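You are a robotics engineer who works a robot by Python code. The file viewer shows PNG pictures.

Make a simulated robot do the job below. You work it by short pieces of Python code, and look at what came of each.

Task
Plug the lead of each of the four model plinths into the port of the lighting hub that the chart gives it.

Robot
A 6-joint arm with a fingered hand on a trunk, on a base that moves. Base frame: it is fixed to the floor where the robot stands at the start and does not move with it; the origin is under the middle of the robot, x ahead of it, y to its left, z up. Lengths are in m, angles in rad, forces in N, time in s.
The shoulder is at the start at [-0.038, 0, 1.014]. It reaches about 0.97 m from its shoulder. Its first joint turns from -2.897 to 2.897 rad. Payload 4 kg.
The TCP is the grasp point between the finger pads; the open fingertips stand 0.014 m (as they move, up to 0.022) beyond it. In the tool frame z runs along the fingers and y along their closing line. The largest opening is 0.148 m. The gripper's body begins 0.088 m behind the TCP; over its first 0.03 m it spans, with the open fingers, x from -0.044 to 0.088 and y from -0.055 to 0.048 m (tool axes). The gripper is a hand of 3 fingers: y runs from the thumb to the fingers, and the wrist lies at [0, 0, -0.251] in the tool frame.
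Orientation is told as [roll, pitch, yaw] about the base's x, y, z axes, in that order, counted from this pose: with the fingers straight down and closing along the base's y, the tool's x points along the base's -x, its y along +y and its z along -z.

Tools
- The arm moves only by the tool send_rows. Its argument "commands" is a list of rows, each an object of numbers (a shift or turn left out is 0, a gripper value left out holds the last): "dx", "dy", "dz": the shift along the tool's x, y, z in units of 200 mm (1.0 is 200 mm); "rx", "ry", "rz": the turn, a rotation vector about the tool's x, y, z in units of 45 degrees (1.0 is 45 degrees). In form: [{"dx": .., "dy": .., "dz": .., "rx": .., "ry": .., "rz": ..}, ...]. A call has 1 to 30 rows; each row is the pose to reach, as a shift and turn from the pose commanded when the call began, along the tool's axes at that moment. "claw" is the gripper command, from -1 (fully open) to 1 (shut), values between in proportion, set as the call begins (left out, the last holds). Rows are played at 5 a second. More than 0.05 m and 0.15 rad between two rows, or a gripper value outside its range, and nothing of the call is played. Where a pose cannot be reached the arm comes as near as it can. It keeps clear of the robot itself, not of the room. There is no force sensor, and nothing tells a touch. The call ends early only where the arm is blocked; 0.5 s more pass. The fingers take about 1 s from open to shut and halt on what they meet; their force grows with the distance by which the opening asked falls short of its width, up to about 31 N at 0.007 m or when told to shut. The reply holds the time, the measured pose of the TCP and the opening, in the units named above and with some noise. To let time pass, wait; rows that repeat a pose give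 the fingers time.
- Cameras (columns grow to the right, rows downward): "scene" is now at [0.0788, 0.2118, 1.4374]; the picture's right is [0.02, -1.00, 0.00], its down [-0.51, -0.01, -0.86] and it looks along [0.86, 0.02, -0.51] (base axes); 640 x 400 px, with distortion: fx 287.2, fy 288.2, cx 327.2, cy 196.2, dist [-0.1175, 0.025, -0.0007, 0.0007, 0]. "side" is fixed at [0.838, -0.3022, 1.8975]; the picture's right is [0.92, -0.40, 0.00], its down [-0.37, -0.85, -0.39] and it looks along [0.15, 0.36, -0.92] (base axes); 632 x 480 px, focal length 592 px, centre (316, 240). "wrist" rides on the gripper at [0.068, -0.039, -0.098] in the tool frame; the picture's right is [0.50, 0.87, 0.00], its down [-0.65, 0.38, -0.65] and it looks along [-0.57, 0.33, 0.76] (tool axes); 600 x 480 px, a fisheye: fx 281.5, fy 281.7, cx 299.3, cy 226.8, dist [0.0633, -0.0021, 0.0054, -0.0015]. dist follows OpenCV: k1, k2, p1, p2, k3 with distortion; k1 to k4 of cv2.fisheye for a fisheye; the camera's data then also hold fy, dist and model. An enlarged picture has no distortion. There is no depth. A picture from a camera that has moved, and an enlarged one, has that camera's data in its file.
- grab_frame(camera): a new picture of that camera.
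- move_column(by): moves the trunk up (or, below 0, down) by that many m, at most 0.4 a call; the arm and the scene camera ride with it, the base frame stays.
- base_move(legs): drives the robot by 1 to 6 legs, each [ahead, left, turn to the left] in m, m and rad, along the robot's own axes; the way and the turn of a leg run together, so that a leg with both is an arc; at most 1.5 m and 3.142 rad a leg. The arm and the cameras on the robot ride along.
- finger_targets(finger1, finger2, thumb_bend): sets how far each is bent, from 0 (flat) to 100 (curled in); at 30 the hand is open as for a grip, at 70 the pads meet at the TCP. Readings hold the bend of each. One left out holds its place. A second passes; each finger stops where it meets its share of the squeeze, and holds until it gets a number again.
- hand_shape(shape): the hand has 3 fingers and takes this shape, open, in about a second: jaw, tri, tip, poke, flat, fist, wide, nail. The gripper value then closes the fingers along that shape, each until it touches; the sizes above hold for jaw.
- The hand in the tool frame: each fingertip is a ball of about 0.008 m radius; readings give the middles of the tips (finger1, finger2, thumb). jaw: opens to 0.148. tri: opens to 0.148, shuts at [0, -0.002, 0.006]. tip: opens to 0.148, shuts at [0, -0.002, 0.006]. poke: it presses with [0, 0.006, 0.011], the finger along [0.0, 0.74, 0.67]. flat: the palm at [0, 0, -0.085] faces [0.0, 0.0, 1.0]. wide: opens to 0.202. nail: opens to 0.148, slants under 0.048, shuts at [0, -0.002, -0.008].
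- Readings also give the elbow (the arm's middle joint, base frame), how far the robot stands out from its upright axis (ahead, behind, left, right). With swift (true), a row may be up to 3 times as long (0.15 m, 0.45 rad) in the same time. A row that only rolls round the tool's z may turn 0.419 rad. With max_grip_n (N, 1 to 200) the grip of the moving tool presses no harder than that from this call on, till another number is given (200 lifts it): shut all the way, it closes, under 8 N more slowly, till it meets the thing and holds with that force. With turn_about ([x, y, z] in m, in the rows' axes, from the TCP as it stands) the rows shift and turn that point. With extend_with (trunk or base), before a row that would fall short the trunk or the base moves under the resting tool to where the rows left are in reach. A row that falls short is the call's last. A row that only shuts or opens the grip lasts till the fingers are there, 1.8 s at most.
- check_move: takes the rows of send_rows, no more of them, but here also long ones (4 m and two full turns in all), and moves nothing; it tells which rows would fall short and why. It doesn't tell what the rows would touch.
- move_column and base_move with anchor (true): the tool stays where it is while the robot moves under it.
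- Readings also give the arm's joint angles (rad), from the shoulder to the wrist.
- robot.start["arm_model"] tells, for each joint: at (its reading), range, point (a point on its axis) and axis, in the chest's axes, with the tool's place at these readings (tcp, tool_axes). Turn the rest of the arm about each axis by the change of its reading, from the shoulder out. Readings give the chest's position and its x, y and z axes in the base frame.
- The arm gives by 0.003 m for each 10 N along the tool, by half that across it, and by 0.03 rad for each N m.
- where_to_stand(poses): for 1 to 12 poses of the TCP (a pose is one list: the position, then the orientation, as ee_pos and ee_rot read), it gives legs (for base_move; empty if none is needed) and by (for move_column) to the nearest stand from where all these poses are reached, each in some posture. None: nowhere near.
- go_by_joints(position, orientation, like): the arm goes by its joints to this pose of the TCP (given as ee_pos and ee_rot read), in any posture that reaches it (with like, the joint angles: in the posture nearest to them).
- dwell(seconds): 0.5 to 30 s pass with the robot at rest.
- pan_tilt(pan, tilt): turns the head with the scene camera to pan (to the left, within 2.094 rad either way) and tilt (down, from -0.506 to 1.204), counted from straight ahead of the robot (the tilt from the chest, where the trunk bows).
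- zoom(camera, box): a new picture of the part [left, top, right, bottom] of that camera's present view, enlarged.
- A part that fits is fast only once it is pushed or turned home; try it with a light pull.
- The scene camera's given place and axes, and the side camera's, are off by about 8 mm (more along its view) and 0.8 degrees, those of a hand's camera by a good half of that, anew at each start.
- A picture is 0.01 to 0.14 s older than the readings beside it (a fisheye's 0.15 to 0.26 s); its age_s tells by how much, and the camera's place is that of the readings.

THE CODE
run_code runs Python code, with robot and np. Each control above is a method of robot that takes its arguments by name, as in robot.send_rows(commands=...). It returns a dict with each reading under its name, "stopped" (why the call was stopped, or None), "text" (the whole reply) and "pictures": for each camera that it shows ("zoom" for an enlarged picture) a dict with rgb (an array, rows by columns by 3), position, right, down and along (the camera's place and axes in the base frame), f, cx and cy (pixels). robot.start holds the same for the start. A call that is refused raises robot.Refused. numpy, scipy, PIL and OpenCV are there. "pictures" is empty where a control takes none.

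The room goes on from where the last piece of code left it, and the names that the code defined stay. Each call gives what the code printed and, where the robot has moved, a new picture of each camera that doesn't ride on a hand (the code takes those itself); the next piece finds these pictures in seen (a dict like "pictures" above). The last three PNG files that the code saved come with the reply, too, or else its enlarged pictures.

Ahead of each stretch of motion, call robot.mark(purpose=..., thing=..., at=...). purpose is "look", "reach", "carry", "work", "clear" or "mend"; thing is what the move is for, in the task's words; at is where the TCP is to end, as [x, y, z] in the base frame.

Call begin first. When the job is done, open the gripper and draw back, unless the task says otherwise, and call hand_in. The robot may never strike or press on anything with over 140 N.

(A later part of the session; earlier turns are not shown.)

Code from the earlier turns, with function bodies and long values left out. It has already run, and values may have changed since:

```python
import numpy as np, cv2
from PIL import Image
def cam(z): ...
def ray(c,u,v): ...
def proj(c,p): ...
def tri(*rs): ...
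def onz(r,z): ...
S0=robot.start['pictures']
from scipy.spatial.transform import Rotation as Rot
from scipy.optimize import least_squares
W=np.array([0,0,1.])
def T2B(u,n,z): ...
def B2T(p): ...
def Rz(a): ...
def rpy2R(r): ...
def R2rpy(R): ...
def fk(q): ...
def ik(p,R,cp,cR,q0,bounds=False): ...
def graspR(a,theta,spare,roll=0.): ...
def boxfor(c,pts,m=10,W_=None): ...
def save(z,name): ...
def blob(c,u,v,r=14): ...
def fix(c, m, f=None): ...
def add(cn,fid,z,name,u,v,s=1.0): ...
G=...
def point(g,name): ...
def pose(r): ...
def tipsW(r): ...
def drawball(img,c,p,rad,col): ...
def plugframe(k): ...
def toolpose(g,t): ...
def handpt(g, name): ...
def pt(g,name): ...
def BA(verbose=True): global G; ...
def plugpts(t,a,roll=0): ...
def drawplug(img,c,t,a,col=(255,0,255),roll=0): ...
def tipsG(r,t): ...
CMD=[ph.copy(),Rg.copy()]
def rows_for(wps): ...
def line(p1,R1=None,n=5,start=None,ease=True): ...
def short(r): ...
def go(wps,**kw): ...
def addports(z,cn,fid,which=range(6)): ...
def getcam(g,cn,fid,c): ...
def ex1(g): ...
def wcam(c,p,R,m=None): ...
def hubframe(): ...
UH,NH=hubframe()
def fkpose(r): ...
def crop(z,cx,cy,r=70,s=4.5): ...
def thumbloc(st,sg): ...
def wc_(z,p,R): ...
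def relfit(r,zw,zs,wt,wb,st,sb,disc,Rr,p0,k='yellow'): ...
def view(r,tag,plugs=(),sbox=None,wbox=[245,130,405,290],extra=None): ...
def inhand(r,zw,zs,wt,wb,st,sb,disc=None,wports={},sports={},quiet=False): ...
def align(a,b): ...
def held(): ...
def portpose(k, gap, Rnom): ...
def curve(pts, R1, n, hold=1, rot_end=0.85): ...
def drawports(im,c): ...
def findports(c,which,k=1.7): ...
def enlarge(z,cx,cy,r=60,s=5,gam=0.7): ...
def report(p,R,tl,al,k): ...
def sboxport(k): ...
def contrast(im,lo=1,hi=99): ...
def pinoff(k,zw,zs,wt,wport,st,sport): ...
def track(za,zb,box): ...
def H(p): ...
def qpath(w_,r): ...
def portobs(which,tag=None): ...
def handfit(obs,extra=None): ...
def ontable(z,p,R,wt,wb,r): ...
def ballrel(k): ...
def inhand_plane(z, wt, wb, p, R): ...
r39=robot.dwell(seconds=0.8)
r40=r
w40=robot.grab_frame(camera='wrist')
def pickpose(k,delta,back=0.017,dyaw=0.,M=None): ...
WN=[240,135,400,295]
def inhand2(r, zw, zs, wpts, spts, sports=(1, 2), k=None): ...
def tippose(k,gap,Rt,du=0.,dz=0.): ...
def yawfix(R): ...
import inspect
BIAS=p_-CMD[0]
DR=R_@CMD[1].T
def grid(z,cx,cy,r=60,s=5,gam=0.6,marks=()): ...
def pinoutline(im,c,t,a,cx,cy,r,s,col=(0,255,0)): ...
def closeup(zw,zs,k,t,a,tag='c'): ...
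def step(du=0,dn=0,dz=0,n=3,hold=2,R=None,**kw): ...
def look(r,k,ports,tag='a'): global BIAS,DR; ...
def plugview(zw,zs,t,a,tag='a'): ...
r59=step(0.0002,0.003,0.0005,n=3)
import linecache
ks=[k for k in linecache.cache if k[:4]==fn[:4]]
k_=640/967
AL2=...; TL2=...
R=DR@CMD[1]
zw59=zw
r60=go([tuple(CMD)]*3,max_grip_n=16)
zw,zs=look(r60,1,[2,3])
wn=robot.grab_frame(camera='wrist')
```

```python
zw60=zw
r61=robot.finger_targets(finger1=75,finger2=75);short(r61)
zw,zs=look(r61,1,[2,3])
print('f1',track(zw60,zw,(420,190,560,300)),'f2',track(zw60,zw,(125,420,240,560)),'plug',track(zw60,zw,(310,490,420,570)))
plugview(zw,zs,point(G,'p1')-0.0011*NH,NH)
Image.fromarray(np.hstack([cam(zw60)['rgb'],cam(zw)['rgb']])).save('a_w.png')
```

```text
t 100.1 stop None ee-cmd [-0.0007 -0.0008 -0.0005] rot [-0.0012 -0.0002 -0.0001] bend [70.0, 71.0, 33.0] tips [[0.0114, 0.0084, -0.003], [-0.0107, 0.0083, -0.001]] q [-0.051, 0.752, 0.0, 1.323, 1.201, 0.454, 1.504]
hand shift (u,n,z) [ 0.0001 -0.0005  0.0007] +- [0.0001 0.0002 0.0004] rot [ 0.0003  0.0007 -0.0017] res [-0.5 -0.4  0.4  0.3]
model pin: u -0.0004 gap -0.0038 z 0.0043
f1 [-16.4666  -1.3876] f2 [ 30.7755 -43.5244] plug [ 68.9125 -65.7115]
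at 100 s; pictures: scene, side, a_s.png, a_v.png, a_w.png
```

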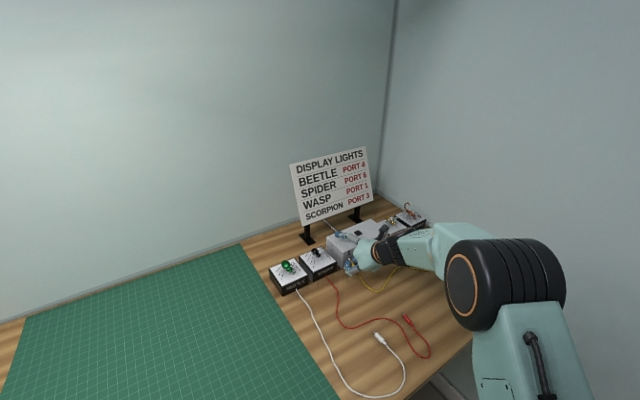

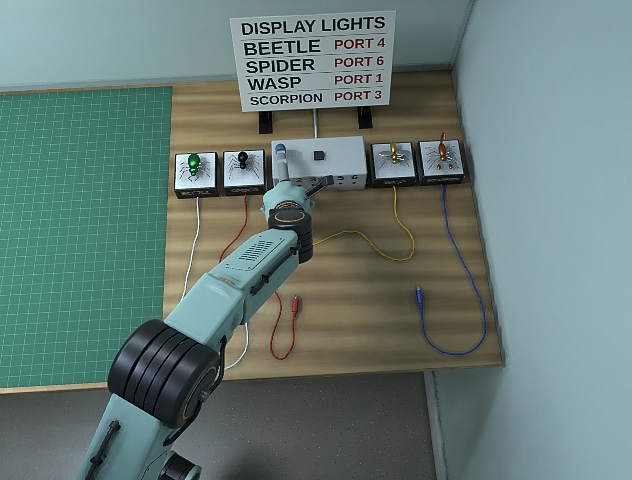

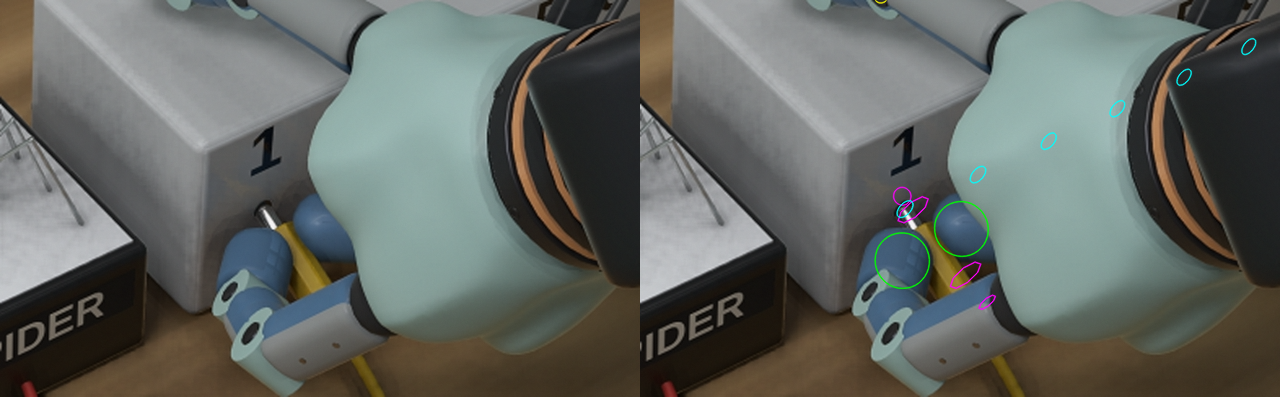

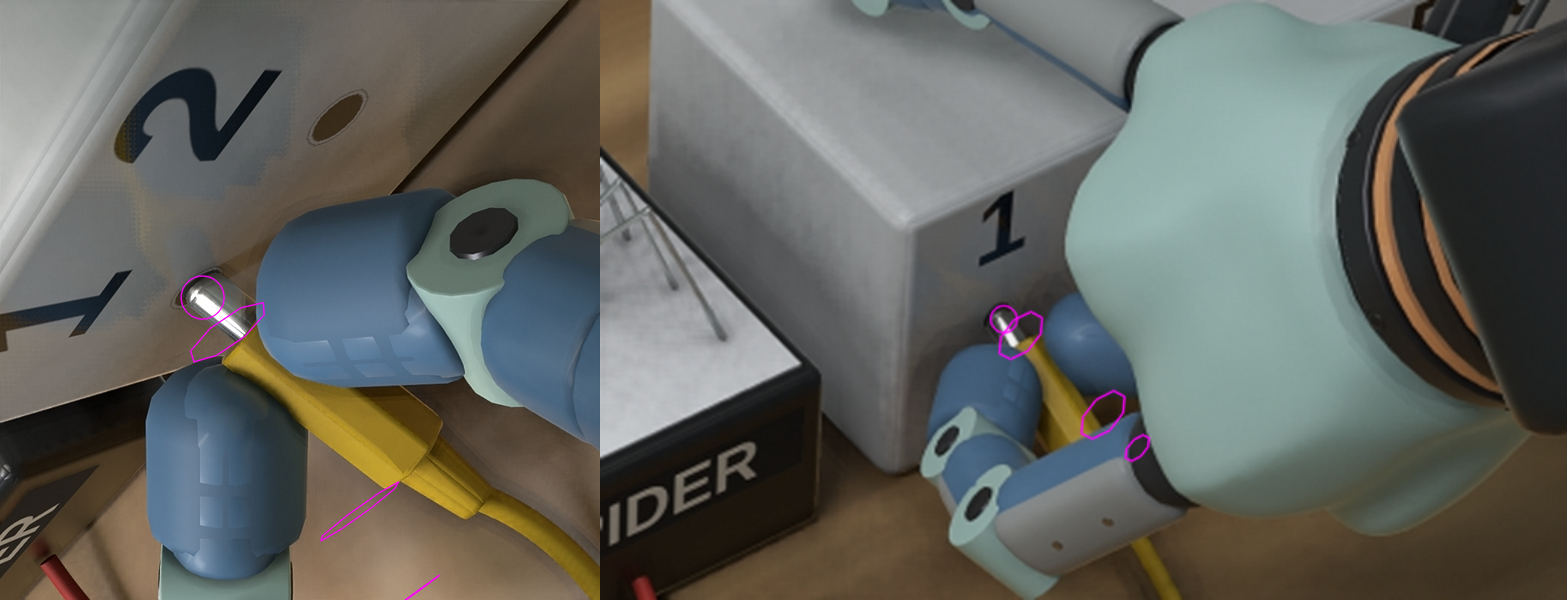

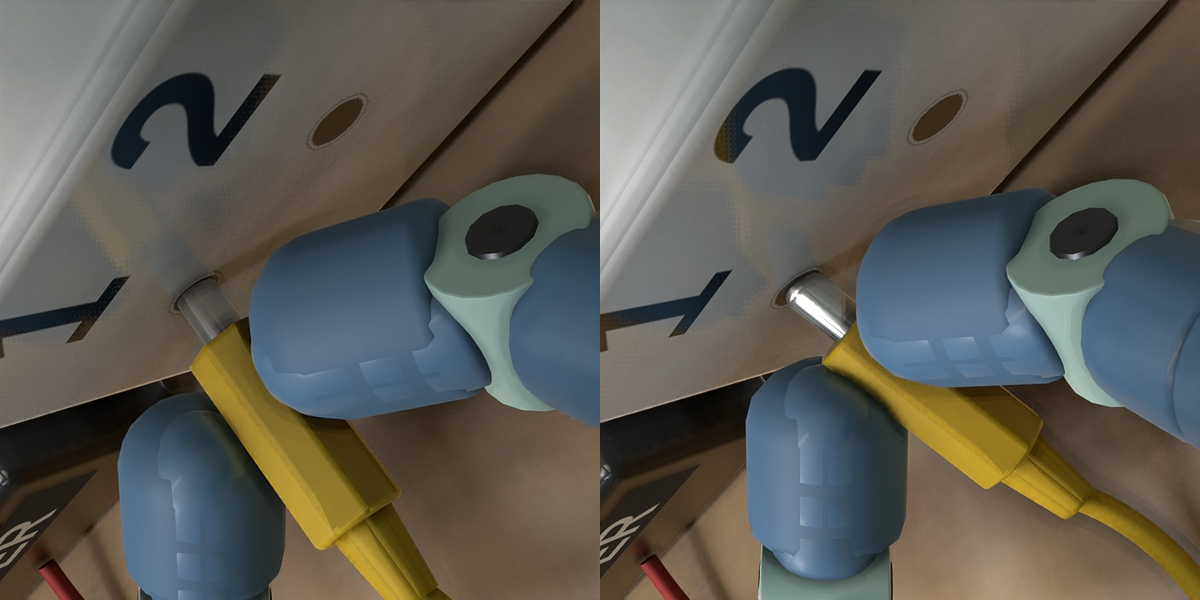

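```python
zw61=zw
zw,zs=look(r61,1,[2,3])
closeup(zw,zs,1,point(G,'p1')-0.002*NH,NH*np.cos(0.5)+W*np.sin(0.5))
Image.fromarray(np.hstack([cam(zw)['rgb'],cv2.resize(cam(zs)['rgb'],(967,600))])).save('a_s.png')
print(zw['text'])
```

```text
hand shift (u,n,z) [-0.  0.  0.] +- [0.0001 0.0002 0.0004] rot [ 0.0002  0.0005 -0.001 ] res [-0.3 -0.2  0.3  0.2]
model pin: u -0.0004 gap -0.0038 z 0.0043
pred t [206.593  302.9207] port [197.3895 290.369 ]
pred t [268.6284 212.4905] port [264.5646 208.571 ]
3.53 times; it has an f, cx and cy of its own
at 100 s; pictures: c_w.png, c_s.png, a_s.png
```

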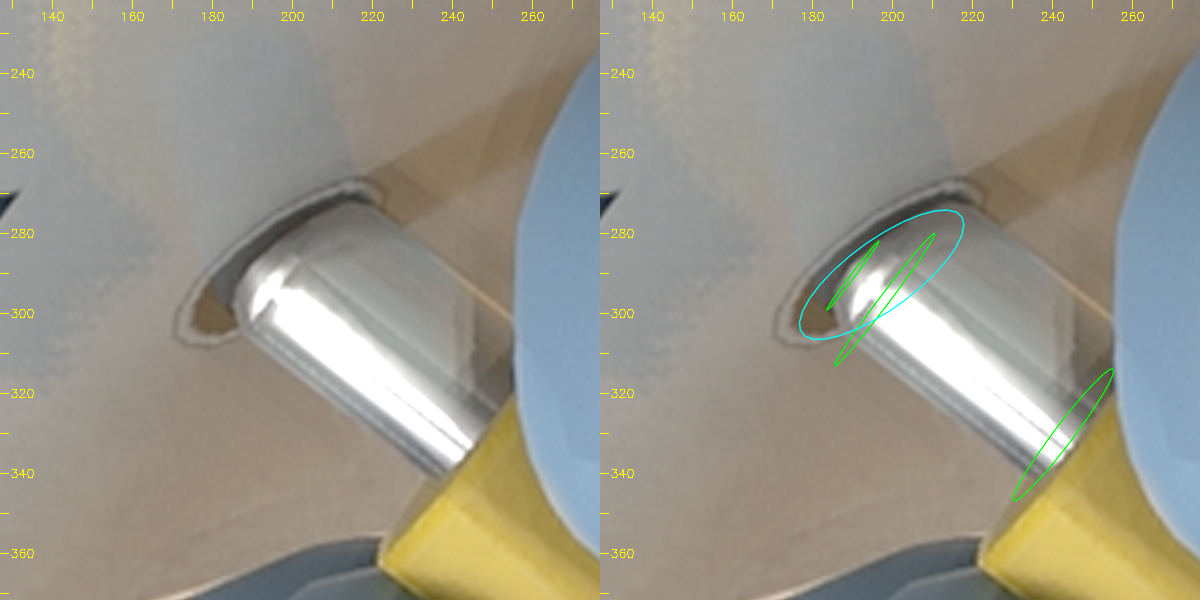

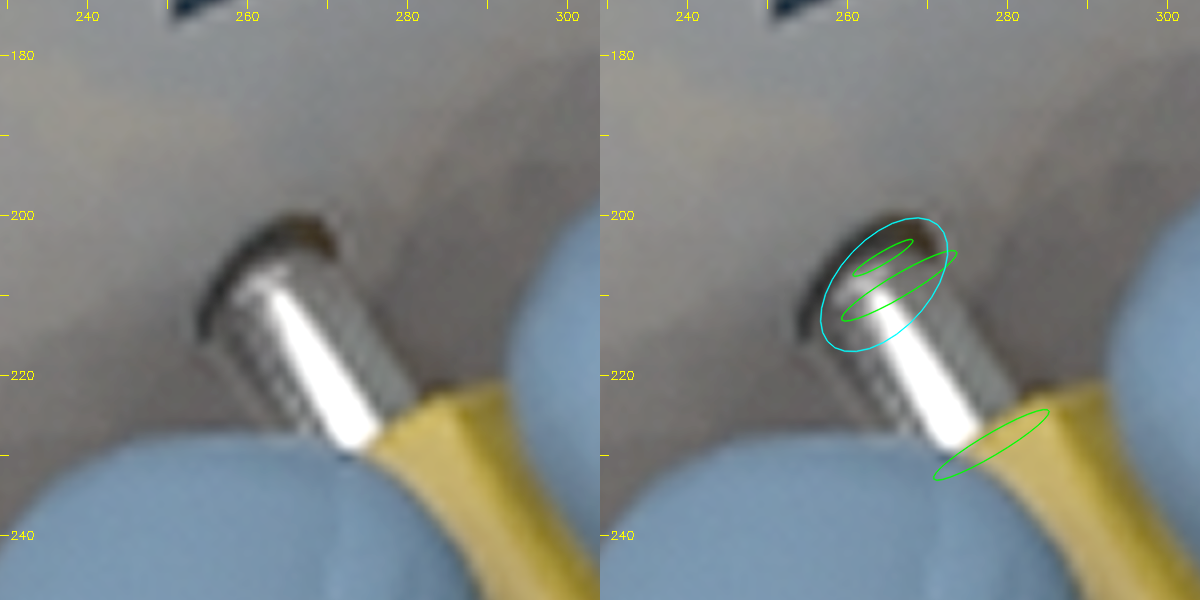

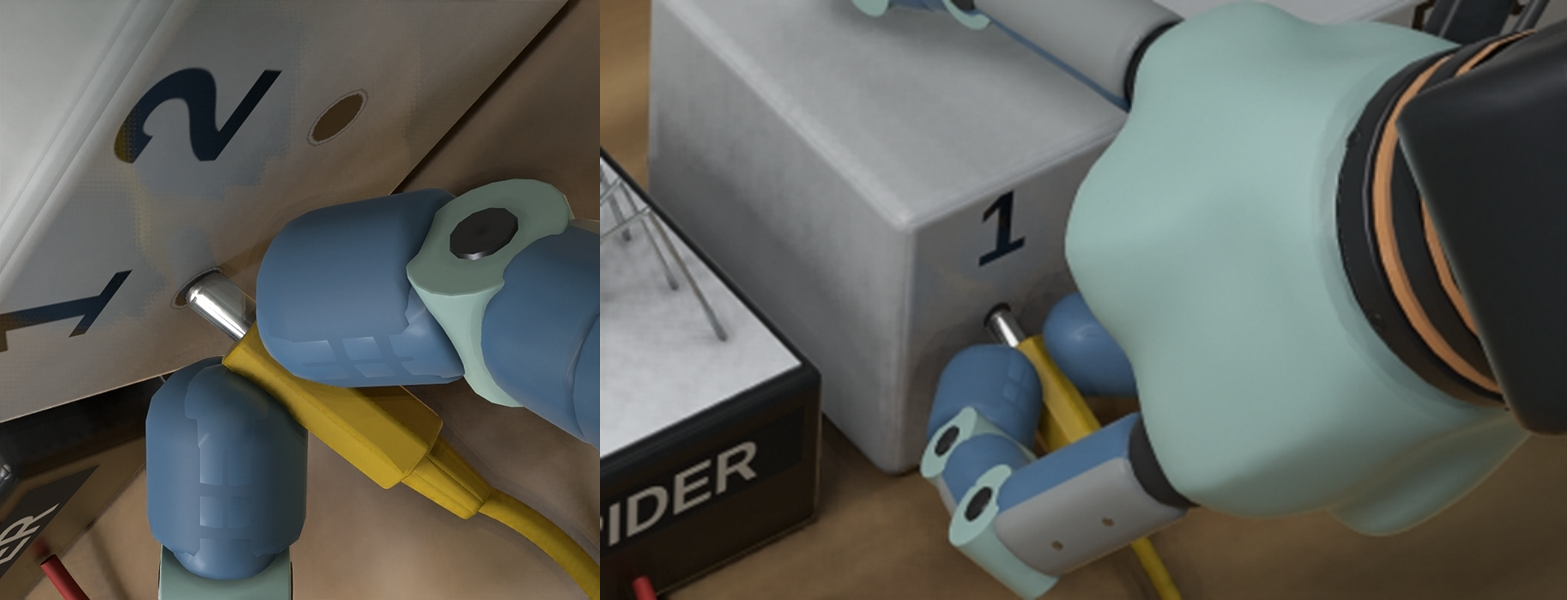

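```python
TL2,AL2=inhand2(r61,zw,zs,{-0.0013:(204,287),0.0315:(418,455),0.042:(484,503)},{-0.0013:(264,210.5),0.0055:(275,227.5)},sports=(),k=1)
R=DR@CMD[1];plugview(zw,zs,CMD[0]+BIAS+R@TL2,R@AL2)
for t in r61['fingertips']: print(H(CMD[0]+BIAS+R@np.array(t)))
```

```text
yaw(left+) 3.7 pitch 22.5 res [-0.5  0.2 -1.  -1.6  0.3  0.9 -0.5 -0.1  1.8  1.2 -0.9 -0.8] scene shift [0. 0.]
    ball: right 0.0096 fwd -0.0074 up 0.0047
    ball: right -0.0125 fwd -0.0065 up 0.0029
  pin to port: u 0.0002 gap -0.0015 z -0.0017
[-0.0595 -0.014   0.8306]
[-0.0816 -0.0139  0.8292]
[-0.076   0.054   0.8896]
at 100 s; pictures: a_v.png
```

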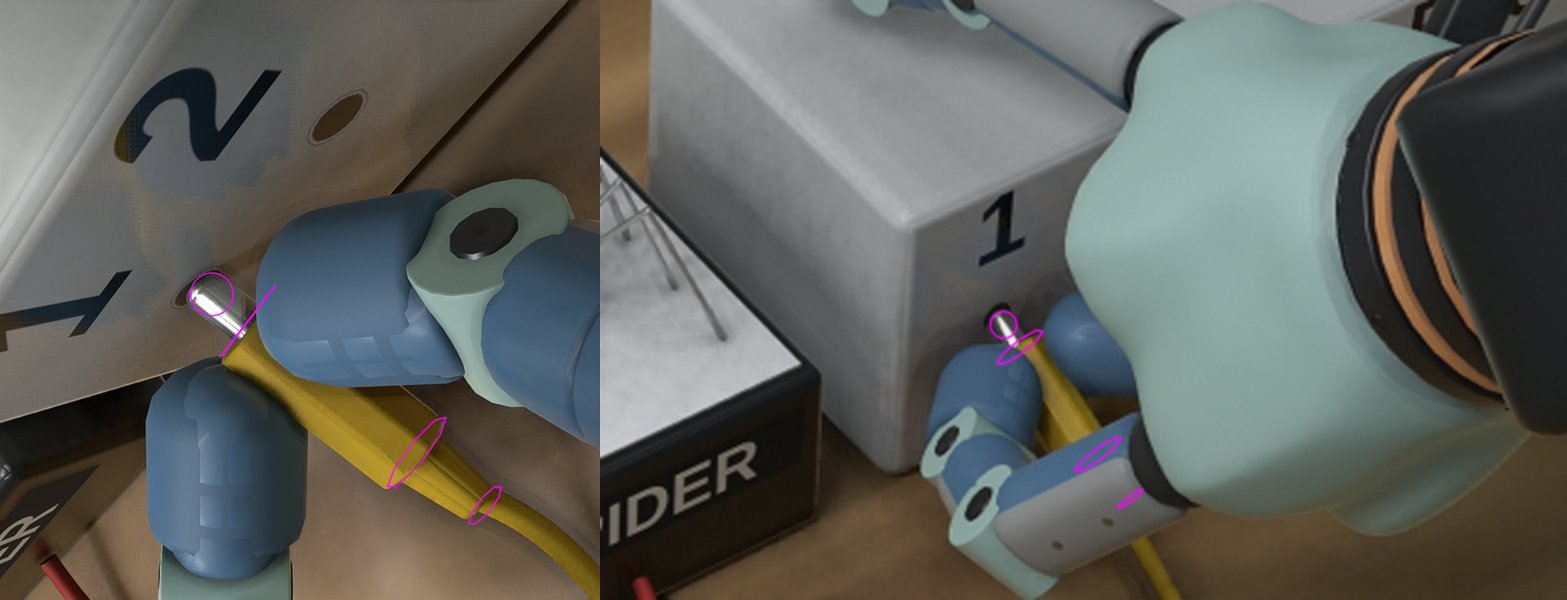

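```python
r62=step(0.0002,0.0012,0.0066,n=5)
zw,zs=look(r62,1,[2,3])
closeup(zw,zs,1,point(G,'p1')-0.000*NH,NH)
plugview(zw,zs,point(G,'p1')-0.000*NH,NH)
```

```text
t 101.5 stop None ee-cmd [-0.0017 -0.0005  0.0007] rot [-0.0026  0.0023  0.0009] bend [69.0, 70.0, 33.0] tips [[0.0119, 0.0107, -0.0007], [-0.0099, 0.0091, 0.0]] q [-0.052, 0.745, 0.0, 1.316, 1.173, 0.457, 1.538]
hand shift (u,n,z) [-0.0005  0.0006 -0.0017] +- [0.0001 0.0002 0.0004] rot [ 0.0004  0.0012 -0.0029] res [-0.8 -0.7  0.7  0.6]
model pin: u -0.0006 gap -0.0057 z 0.0093
pred t [232.5089 294.8989] port [232.5089 294.8989]
pred t [264.5646 208.571 ] port [264.5646 208.571 ]
at 102 s; pictures: scene, side, c_w.png, c_s.png, a_v.png
```

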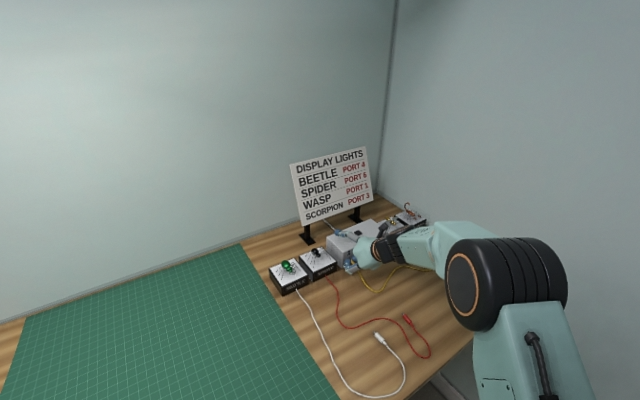

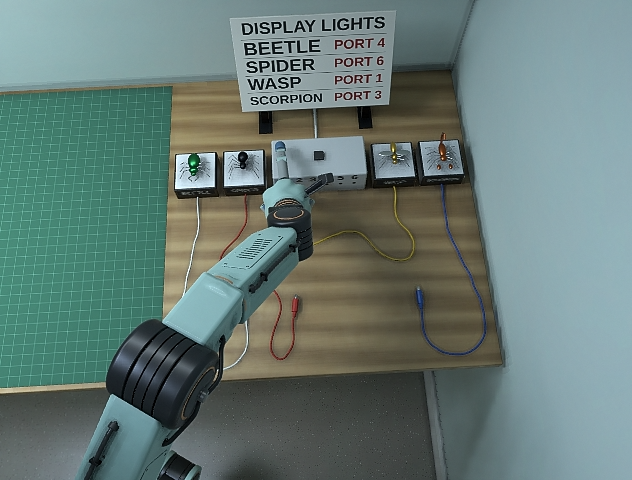

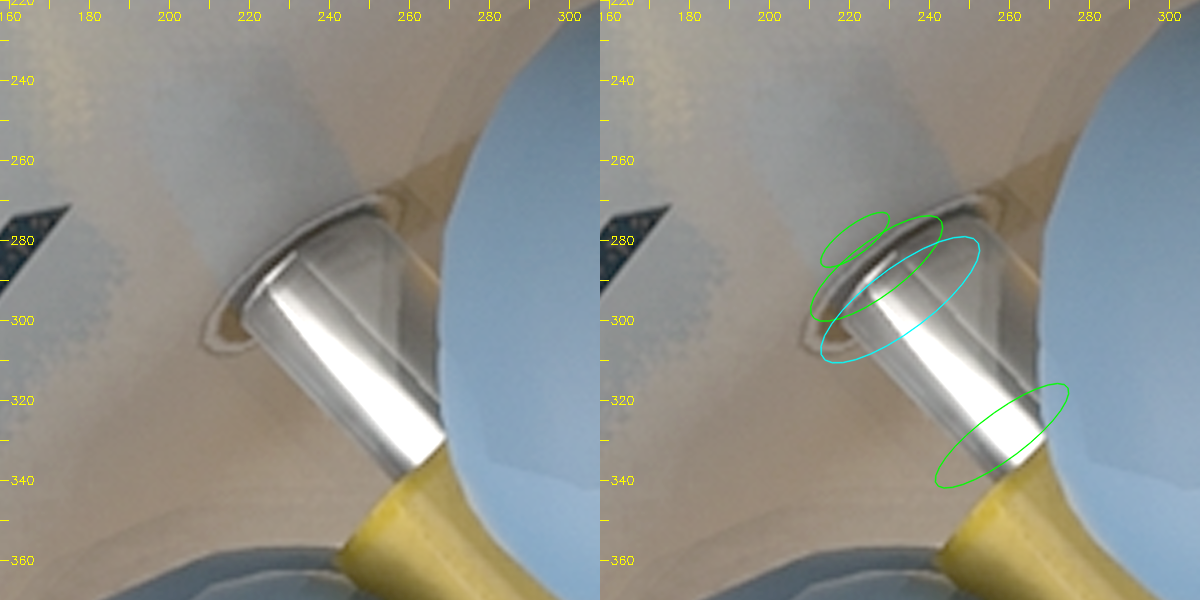

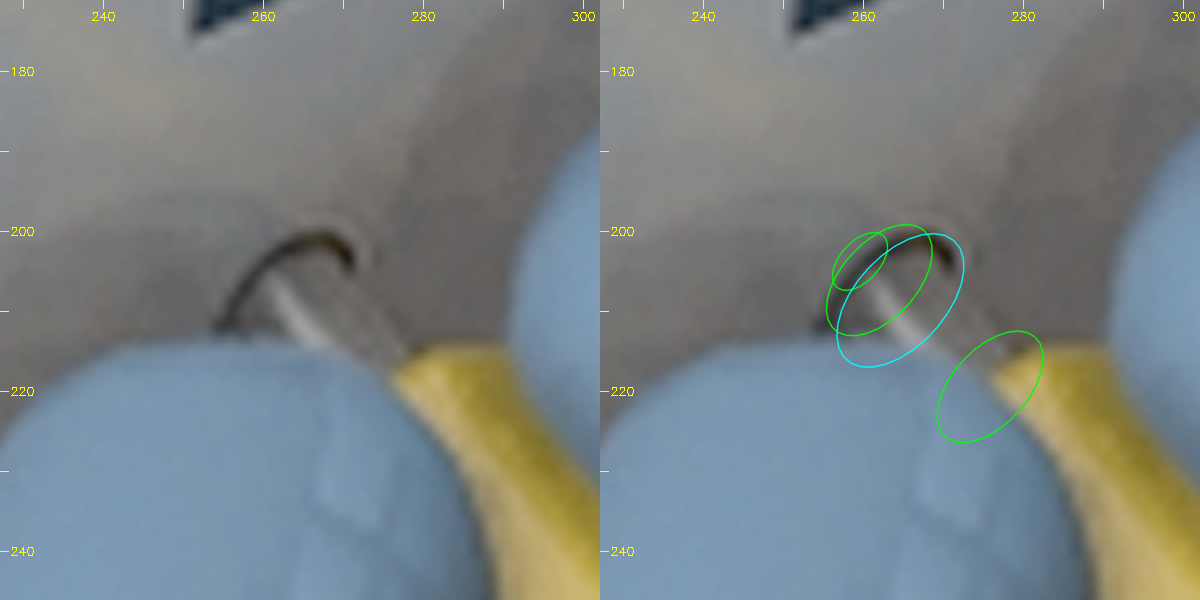

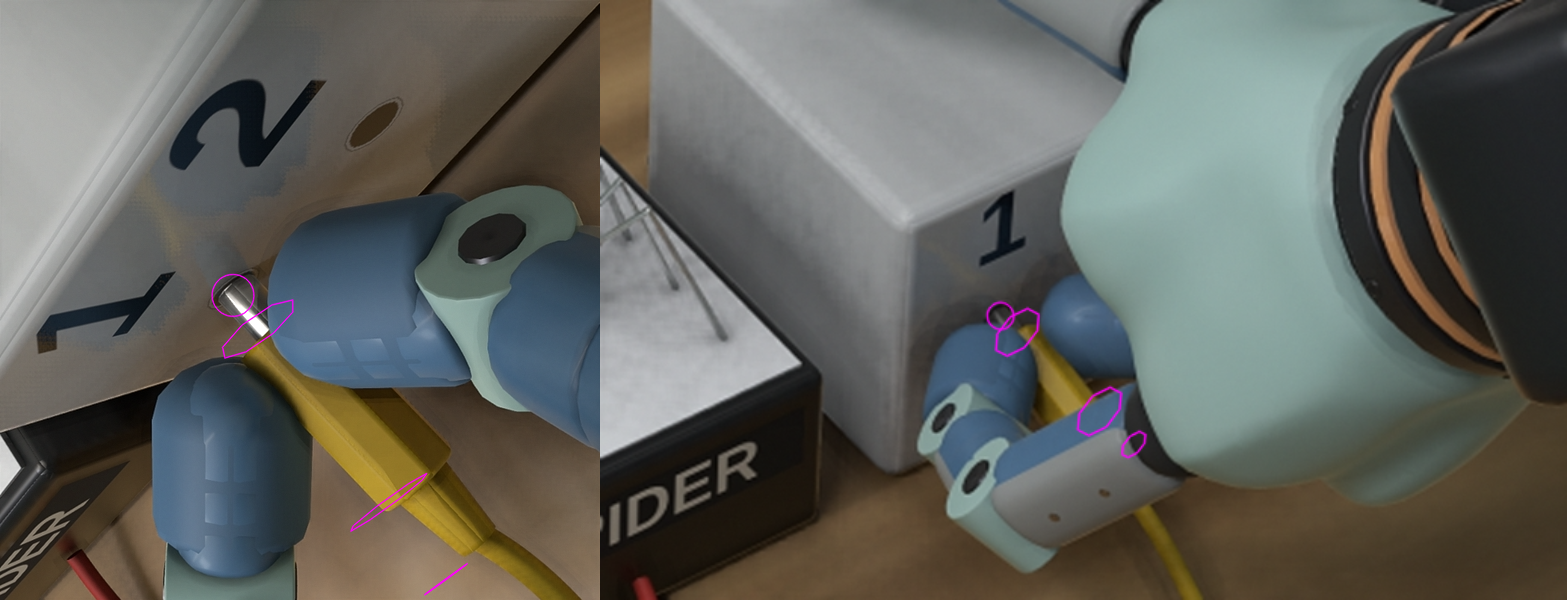

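```python
ob=portobs([2,3,4],'a')
cw=wc_(zw,CMD[0]+BIAS,DR@CMD[1])
def fitports(zw,pts,DR0):
    # pts: {port: pixel in zw}; rotation prior DR0
    global BIAS,DR
    p0,Rr=CMD[0]+BIAS,DR0@CMD[1]
    def f(x):
        c=wc_(zw,p0+x[:3],Rot.from_rotvec(x[3:]).as_matrix()@Rr)
        return np.r_[np.concatenate([(proj(c,point(G,f'p{i}'))-b)/0.7 for i,b in pts.items()]),x[:3]/0.003,x[3:]/0.003]
    s=least_squares(f,np.zeros(6),x_scale=0.001)
    print('shift',s.x[:3]@np.c_[UH,NH,W],'rot',s.x[3:],'res',np.round(s.fun[:-6],1))
    BIAS=p0+s.x[:3]-CMD[0];DR=Rot.from_rotvec(s.x[3:]).as_matrix()@DR0
print(DR)
DR0=np.array([[1,0,0.0037],[0,1,-0.0051],[-0.0037,0.0051,1]]);DR0=Rot.from_matrix(DR0).as_matrix()
fitports(zw,{1:np.array([234.3,288.3]),2:np.array(blob(cw,375,125,r=32))},DR0)
k_=640/967
TL2,AL2=inhand2(r62,zw,zs,{-0.0013:(236,287),0.0315:(421,487),0.042:(482,541)},{-0.0013:(264.3,209),0.042:((1128-600)*k_,465*k_)},sports=(),k=1)
R=DR@CMD[1];plugview(zw,zs,CMD[0]+BIAS+R@TL2,R@AL2)
for t in r62['fingertips']: print(H(CMD[0]+BIAS+R@np.array(t)))
zw,zs=view(r62,'a',plugs=[],wbox=WN,sbox=sboxport(1),extra=drawports)
```

```text
[[ 1.      0.0056  0.0062]
 [-0.0056  1.     -0.006 ]
 [-0.0062  0.006   1.    ]]
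shift [ 0.0004 -0.0012  0.0018] rot [ 0.0001  0.0003 -0.0005] res [-0.2 -0.1  0.2  0.1]
yaw(left+) 1.2 pitch 9.2 res [ 0.1 -0.4 -1.6 -3.5 -1.2  2.6 -1.2 -0.9  4.1  3.1 -2.  -1.5] scene shift [0. 0.]
    ball: right 0.0108 fwd -0.0064 up 0.0039
    ball: right -0.0110 fwd -0.0057 up 0.0044
  pin to port: u 0.0002 gap -0.0014 z -0.0007
[-0.0588 -0.0132  0.8341]
[-0.0806 -0.0131  0.8347]
[-0.0758  0.0541  0.8967]
at 102 s; pictures: a_v.png, a_w.png, a_s.png
```

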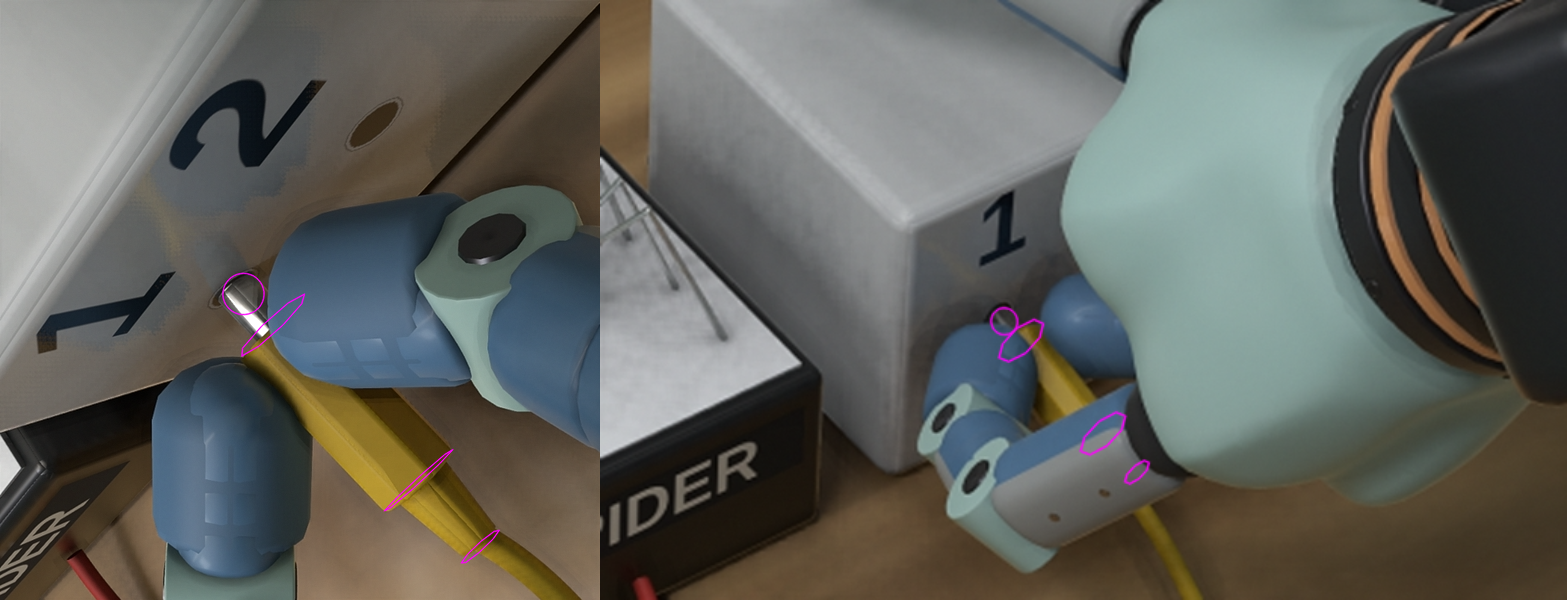

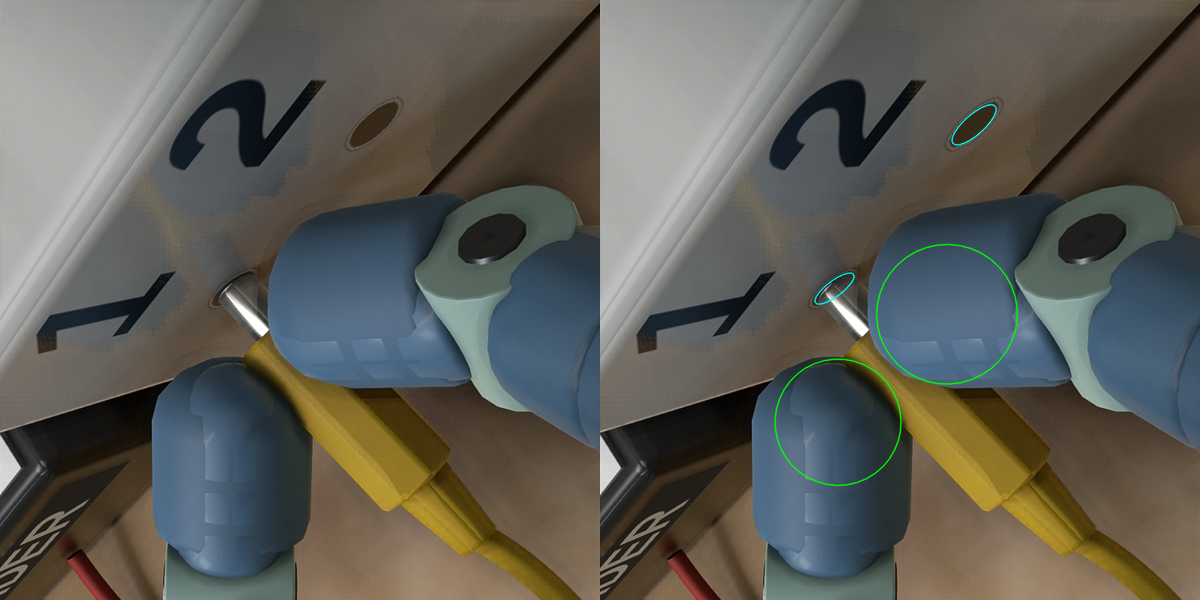

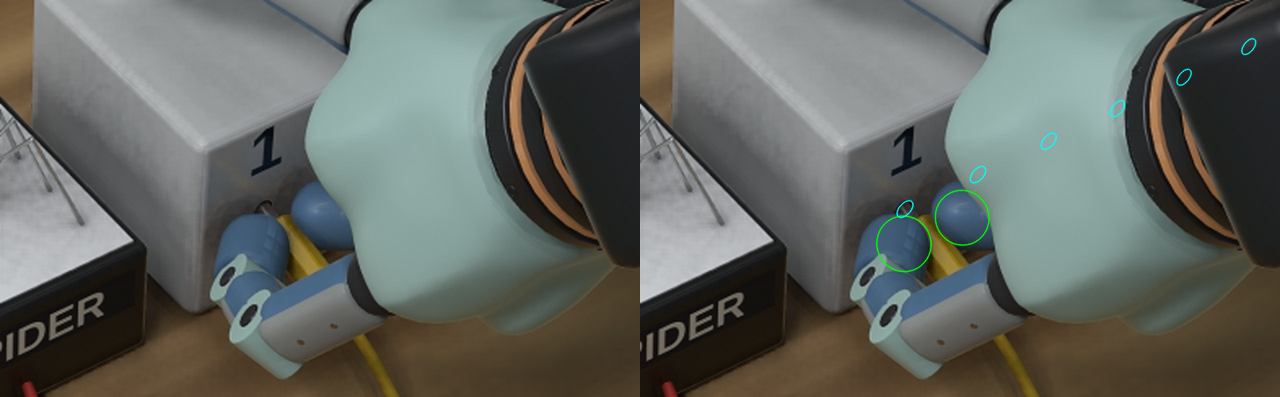

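```python
def look2(r,k,other,guess=None):
    zw=robot.zoom(camera='wrist',box=WN);cw=wc_(zw,CMD[0]+BIAS,DR@CMD[1]);pts={}
    for i in other:
        x=proj(cw,point(G,f'p{i}'))
        if 35<x[0]<565 and 35<x[1]<565: pts[i]=np.array(blob(cw,*x,r=32))
    if pts: fitports(zw,pts,DR0)
    zs=robot.zoom(camera='scene',box=sboxport(k));R=DR@CMD[1]
    for t in r['fingertips'][:2]: print('ball',H(CMD[0]+BIAS+R@np.array(t))-[ (k-3.5)*0.028,0,0.8328])
    return zw,zs
p1=CMD[0]+0.0004*NH+0.003*W;p2=p1+0.0018*NH+0.0004*W
w_=line(p1,n=2,ease=False);w_+=line(p2,n=2,start=w_[-1],ease=False);w_+=[w_[-1]]*2
r63=go(w_)
zw,zs=look2(r63,1,[2])
closeup(zw,zs,1,point(G,'p1')-0.000*NH,NH)
plugview(zw,zs,point(G,'p1')-0.000*NH,NH)
```

```text
t 103.2 stop None ee-cmd [-0.0001 -0.0015  0.0011] rot [-0.0031  0.0004  0.0009] bend [71.0, 72.0, 30.0] tips [[0.0072, 0.007, -0.0009], [-0.0057, 0.006, -0.0009]] q [-0.052, 0.744, 0.0, 1.306, 1.148, 0.463, 1.562]
shift [0.0006 0.001  0.0001] rot [ 0. -0.  0.] res [-0. -0.]
ball [ 0.007  -0.008   0.0076]
ball [-0.0059 -0.0081  0.0083]
pred t [262.1386 306.6813] port [262.1386 306.6813]
pred t [264.5646 208.571 ] port [264.5646 208.571 ]
at 103 s; pictures: scene, side, c_w.png, c_s.png, a_v.png
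```

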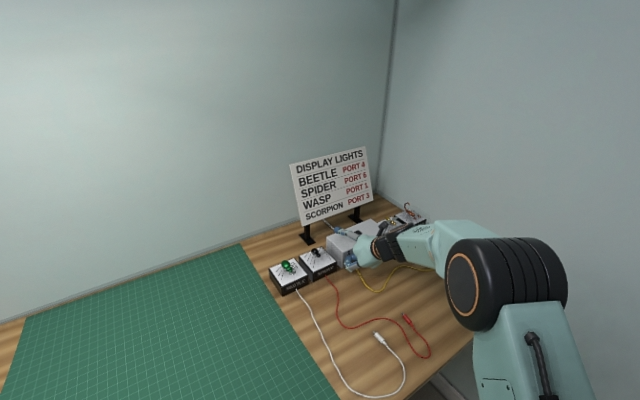

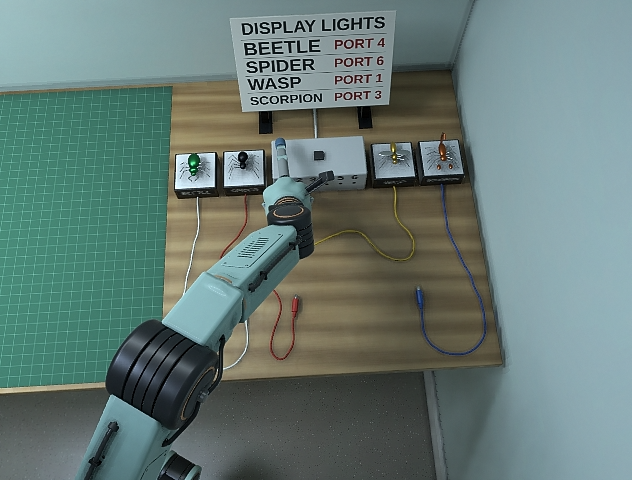

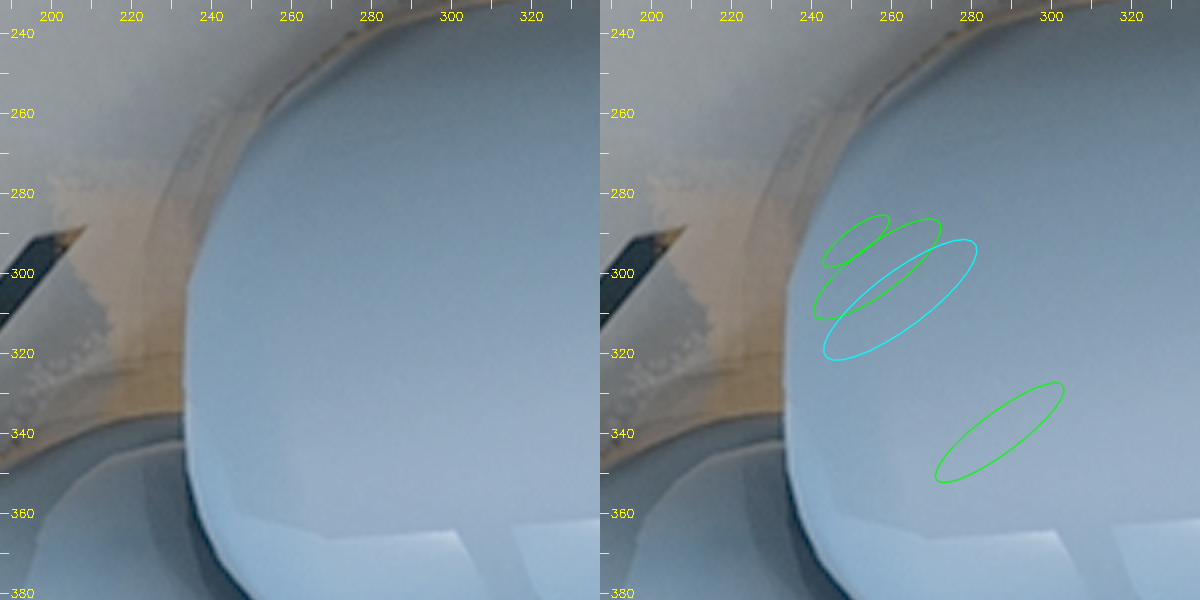

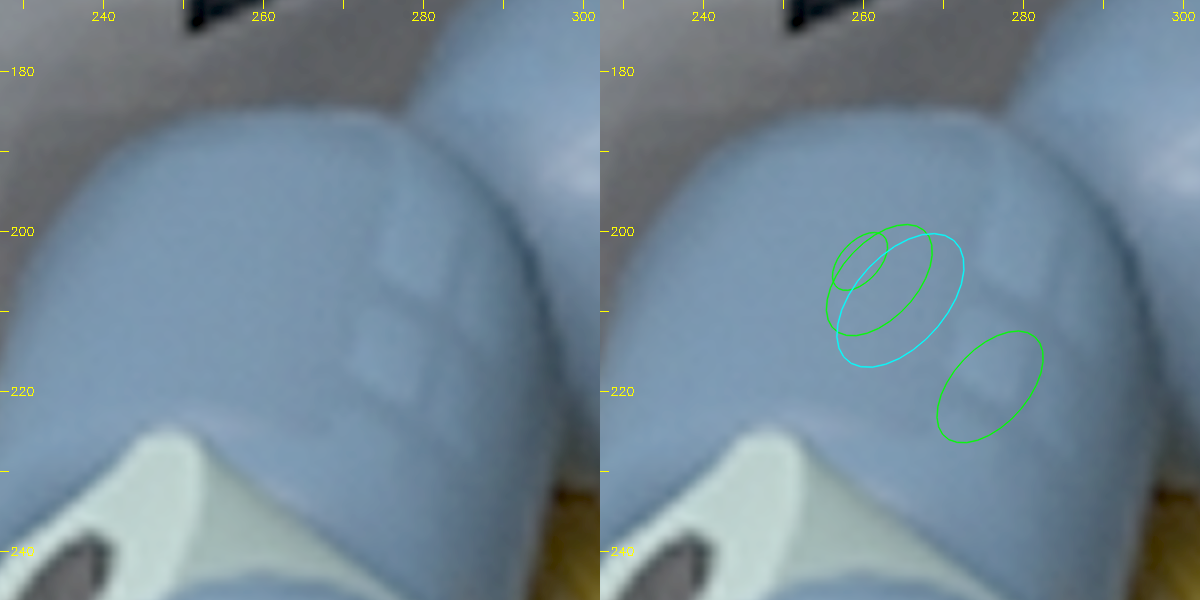

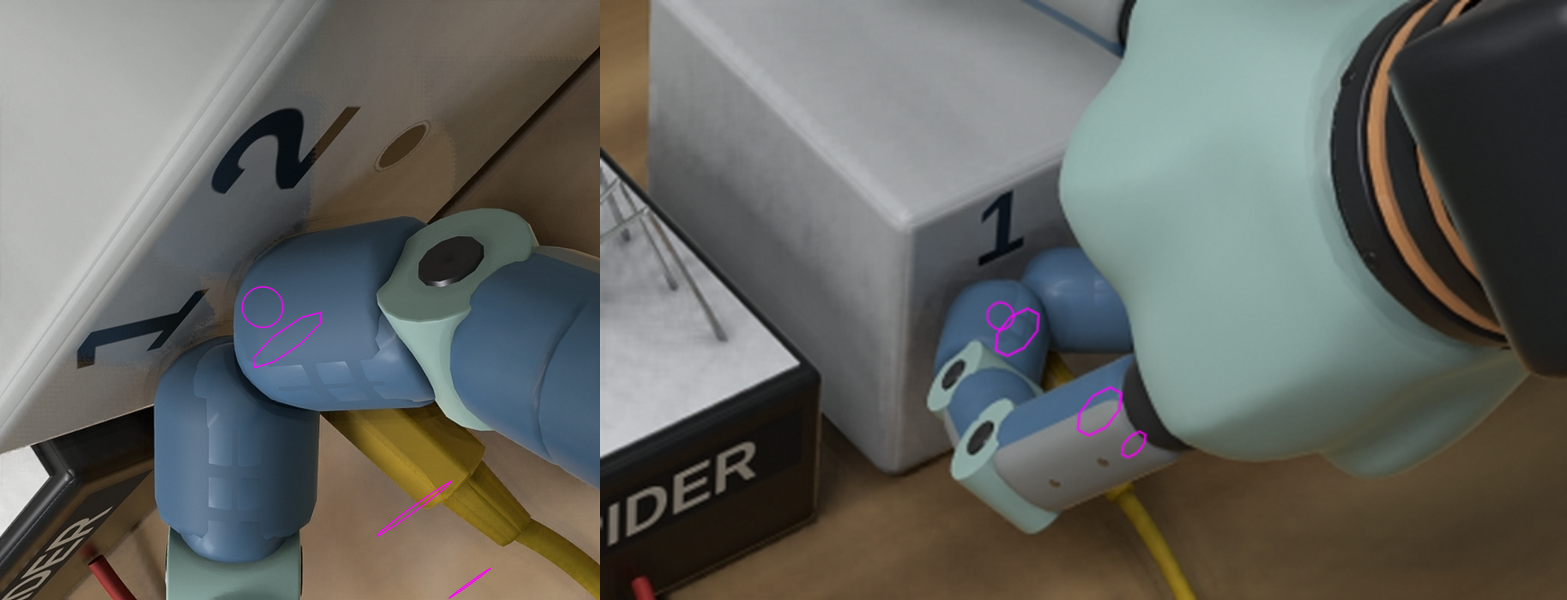

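```python
zw,zs=look2(r63,1,[2])
k_=640/967
x=proj(getcam(G,'scene','sc1',{**S0['scene']}),point(G,'p1'))
zs2=robot.zoom(camera='scene',box=[int(x[0]-20),int(x[1]-14),int(x[0]+30),int(x[1]+26)])
zw2=robot.zoom(camera='wrist',box=[280,170,480,370])
Image.fromarray(np.hstack([cam(zw2)['rgb'],cv2.resize(cam(zs2)['rgb'],(750,600))])).save('o.png')
TL2,AL2=inhand2(r63,zw,zs,{0.0315:(459,475),0.042:(519,532)},{0.042:((1123-600)*k_,490*k_)},sports=(),k=1)
R=DR@CMD[1];plugview(zw,zs,CMD[0]+BIAS+R@TL2,R@AL2)
zz=robot.zoom(camera='side',box=[240,130,340,230]);save(zz,'zz.png')
```

```text
shift [ 0. -0. -0.] rot [-0.  0. -0.] res [ 0. -0.]
ball [ 0.007  -0.008   0.0076]
ball [-0.0059 -0.0082  0.0082]
yaw(left+) 15.6 pitch -10.8 res [-0.  -0.  -1.4 -0.4  1.5  0.8 -1.1 -0.6] scene shift [0. 0.]
    ball: right 0.0148 fwd -0.0113 up 0.0271
    ball: right 0.0023 fwd -0.0082 up 0.0284
  pin to port: u -0.0103 gap -0.0016 z -0.0222
at 103 s; pictures: o.png, a_v.png, zz.png
```

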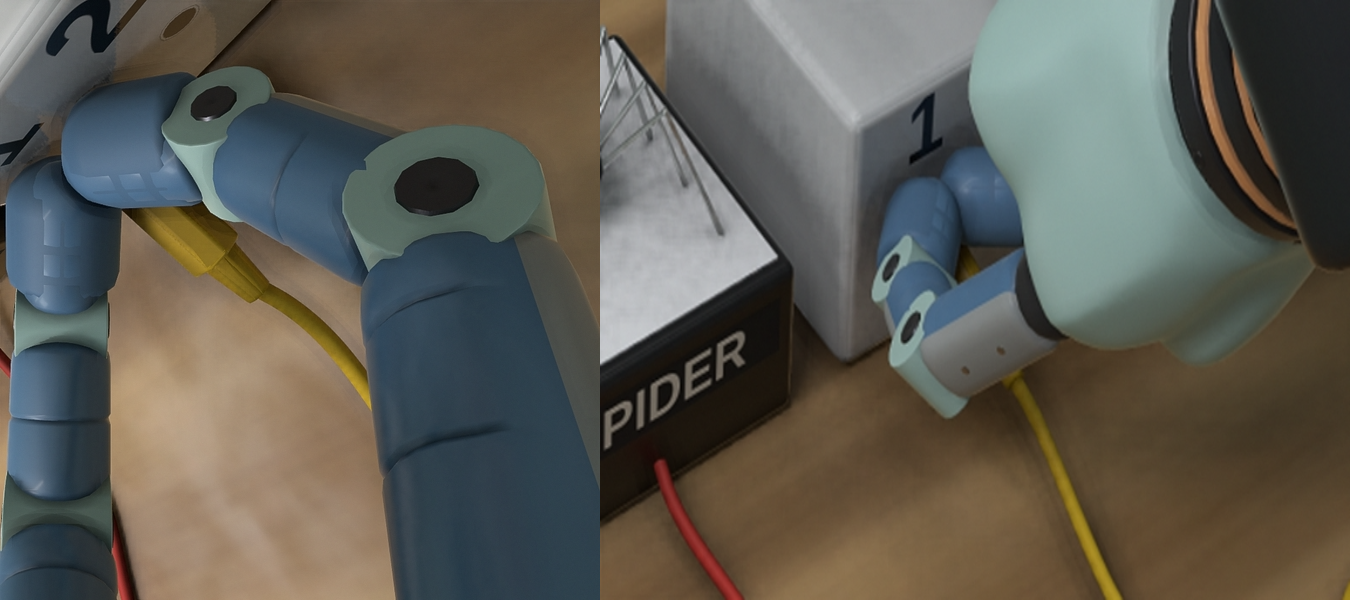

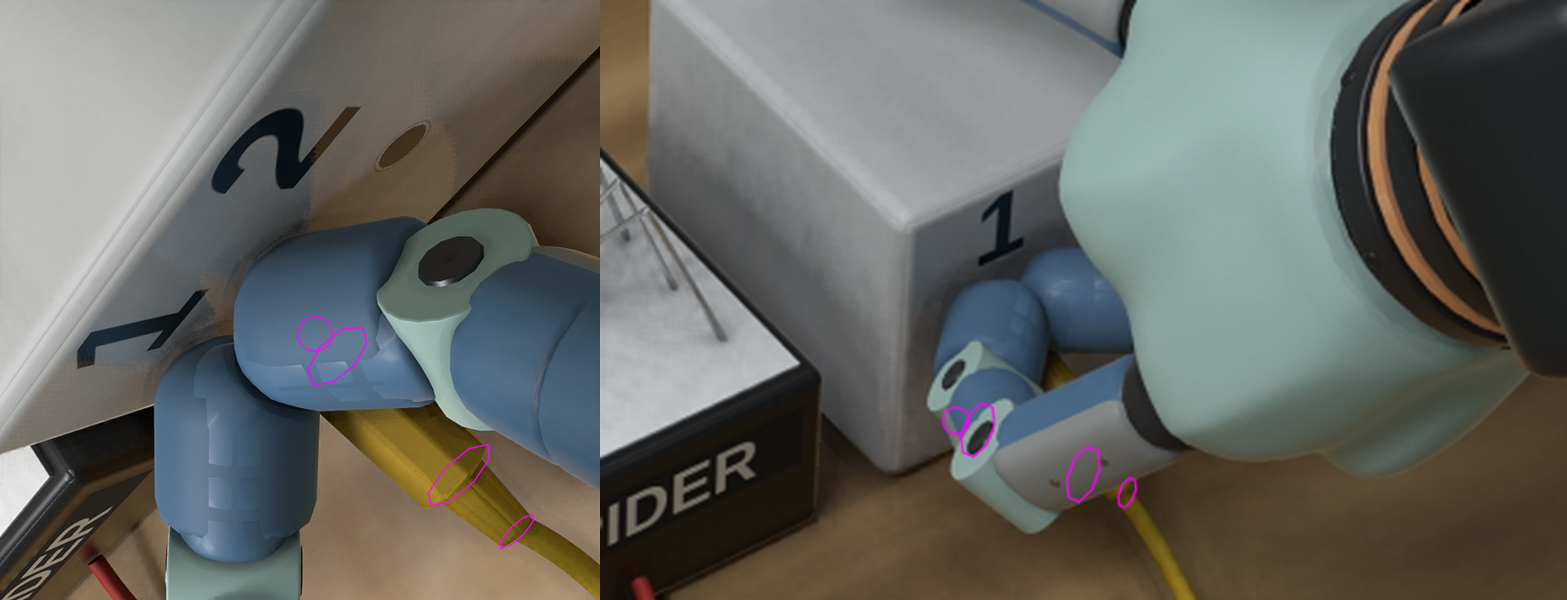

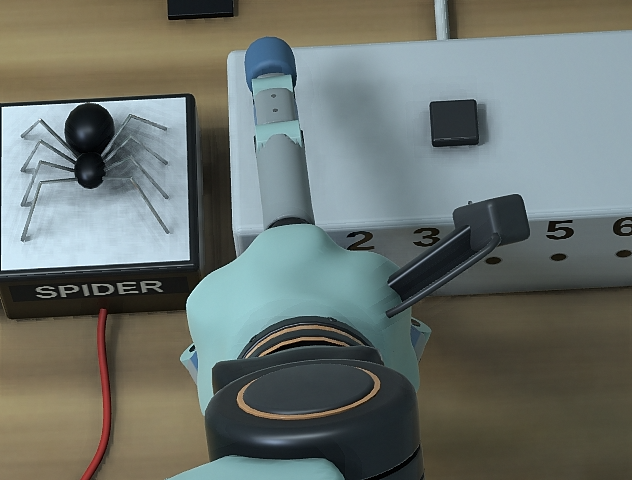

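```python
def hangfit(k,zw,zs,wpts,spts):
    cw=wc_(zw,CMD[0]+BIAS,DR@CMD[1]);cs=getcam(G,'scene','sc1',cam(zs));P=point(G,f'p{k}');sh=np.array([-1.5,0.2])*cs['f']/getcam(G,'scene','sc1',cam(zs59))['f']
    def un(x):
        a=np.cos(x[2])*(np.cos(x[1])*NH-np.sin(x[1])*UH)+np.sin(x[2])*W
        return P+x[3]*UH+x[4]*W+(x[0]-0.0025)*a,a
    def f(x):
        t,a=un(x);o=[]
        for d,px in wpts.items(): o+=list((proj(cw,t-d*a)-px)/2)
        for d,px in spts.items(): o+=list((proj(cs,t-d*a)+sh-px)/1.5)
        return np.r_[o,x[3:5]/0.0005]
    s=least_squares(f,np.zeros(5),x_scale=0.001)
    print('tip depth %.4f yaw %.1f pitch %.1f'%(s.x[0],*np.degrees(s.x[1:3])),'off',s.x[3:],'res',np.round(s.fun,1))
    return un(s.x)
zs59=zs
t_,a_=hangfit(1,zw,zs,{0.0315:(459,475),0.042:(519,532)},{0.042:((1123-600)*k_,490*k_)})
plugview(zw,zs,t_,a_)
```

```text
tip depth 0.0012 yaw 1.3 pitch 19.2 off [ 0.0002 -0.0001] res [-1.2  0.4  0.1 -0.5  1.4  0.9  0.5 -0.2]
at 103 s; pictures: a_v.png
```

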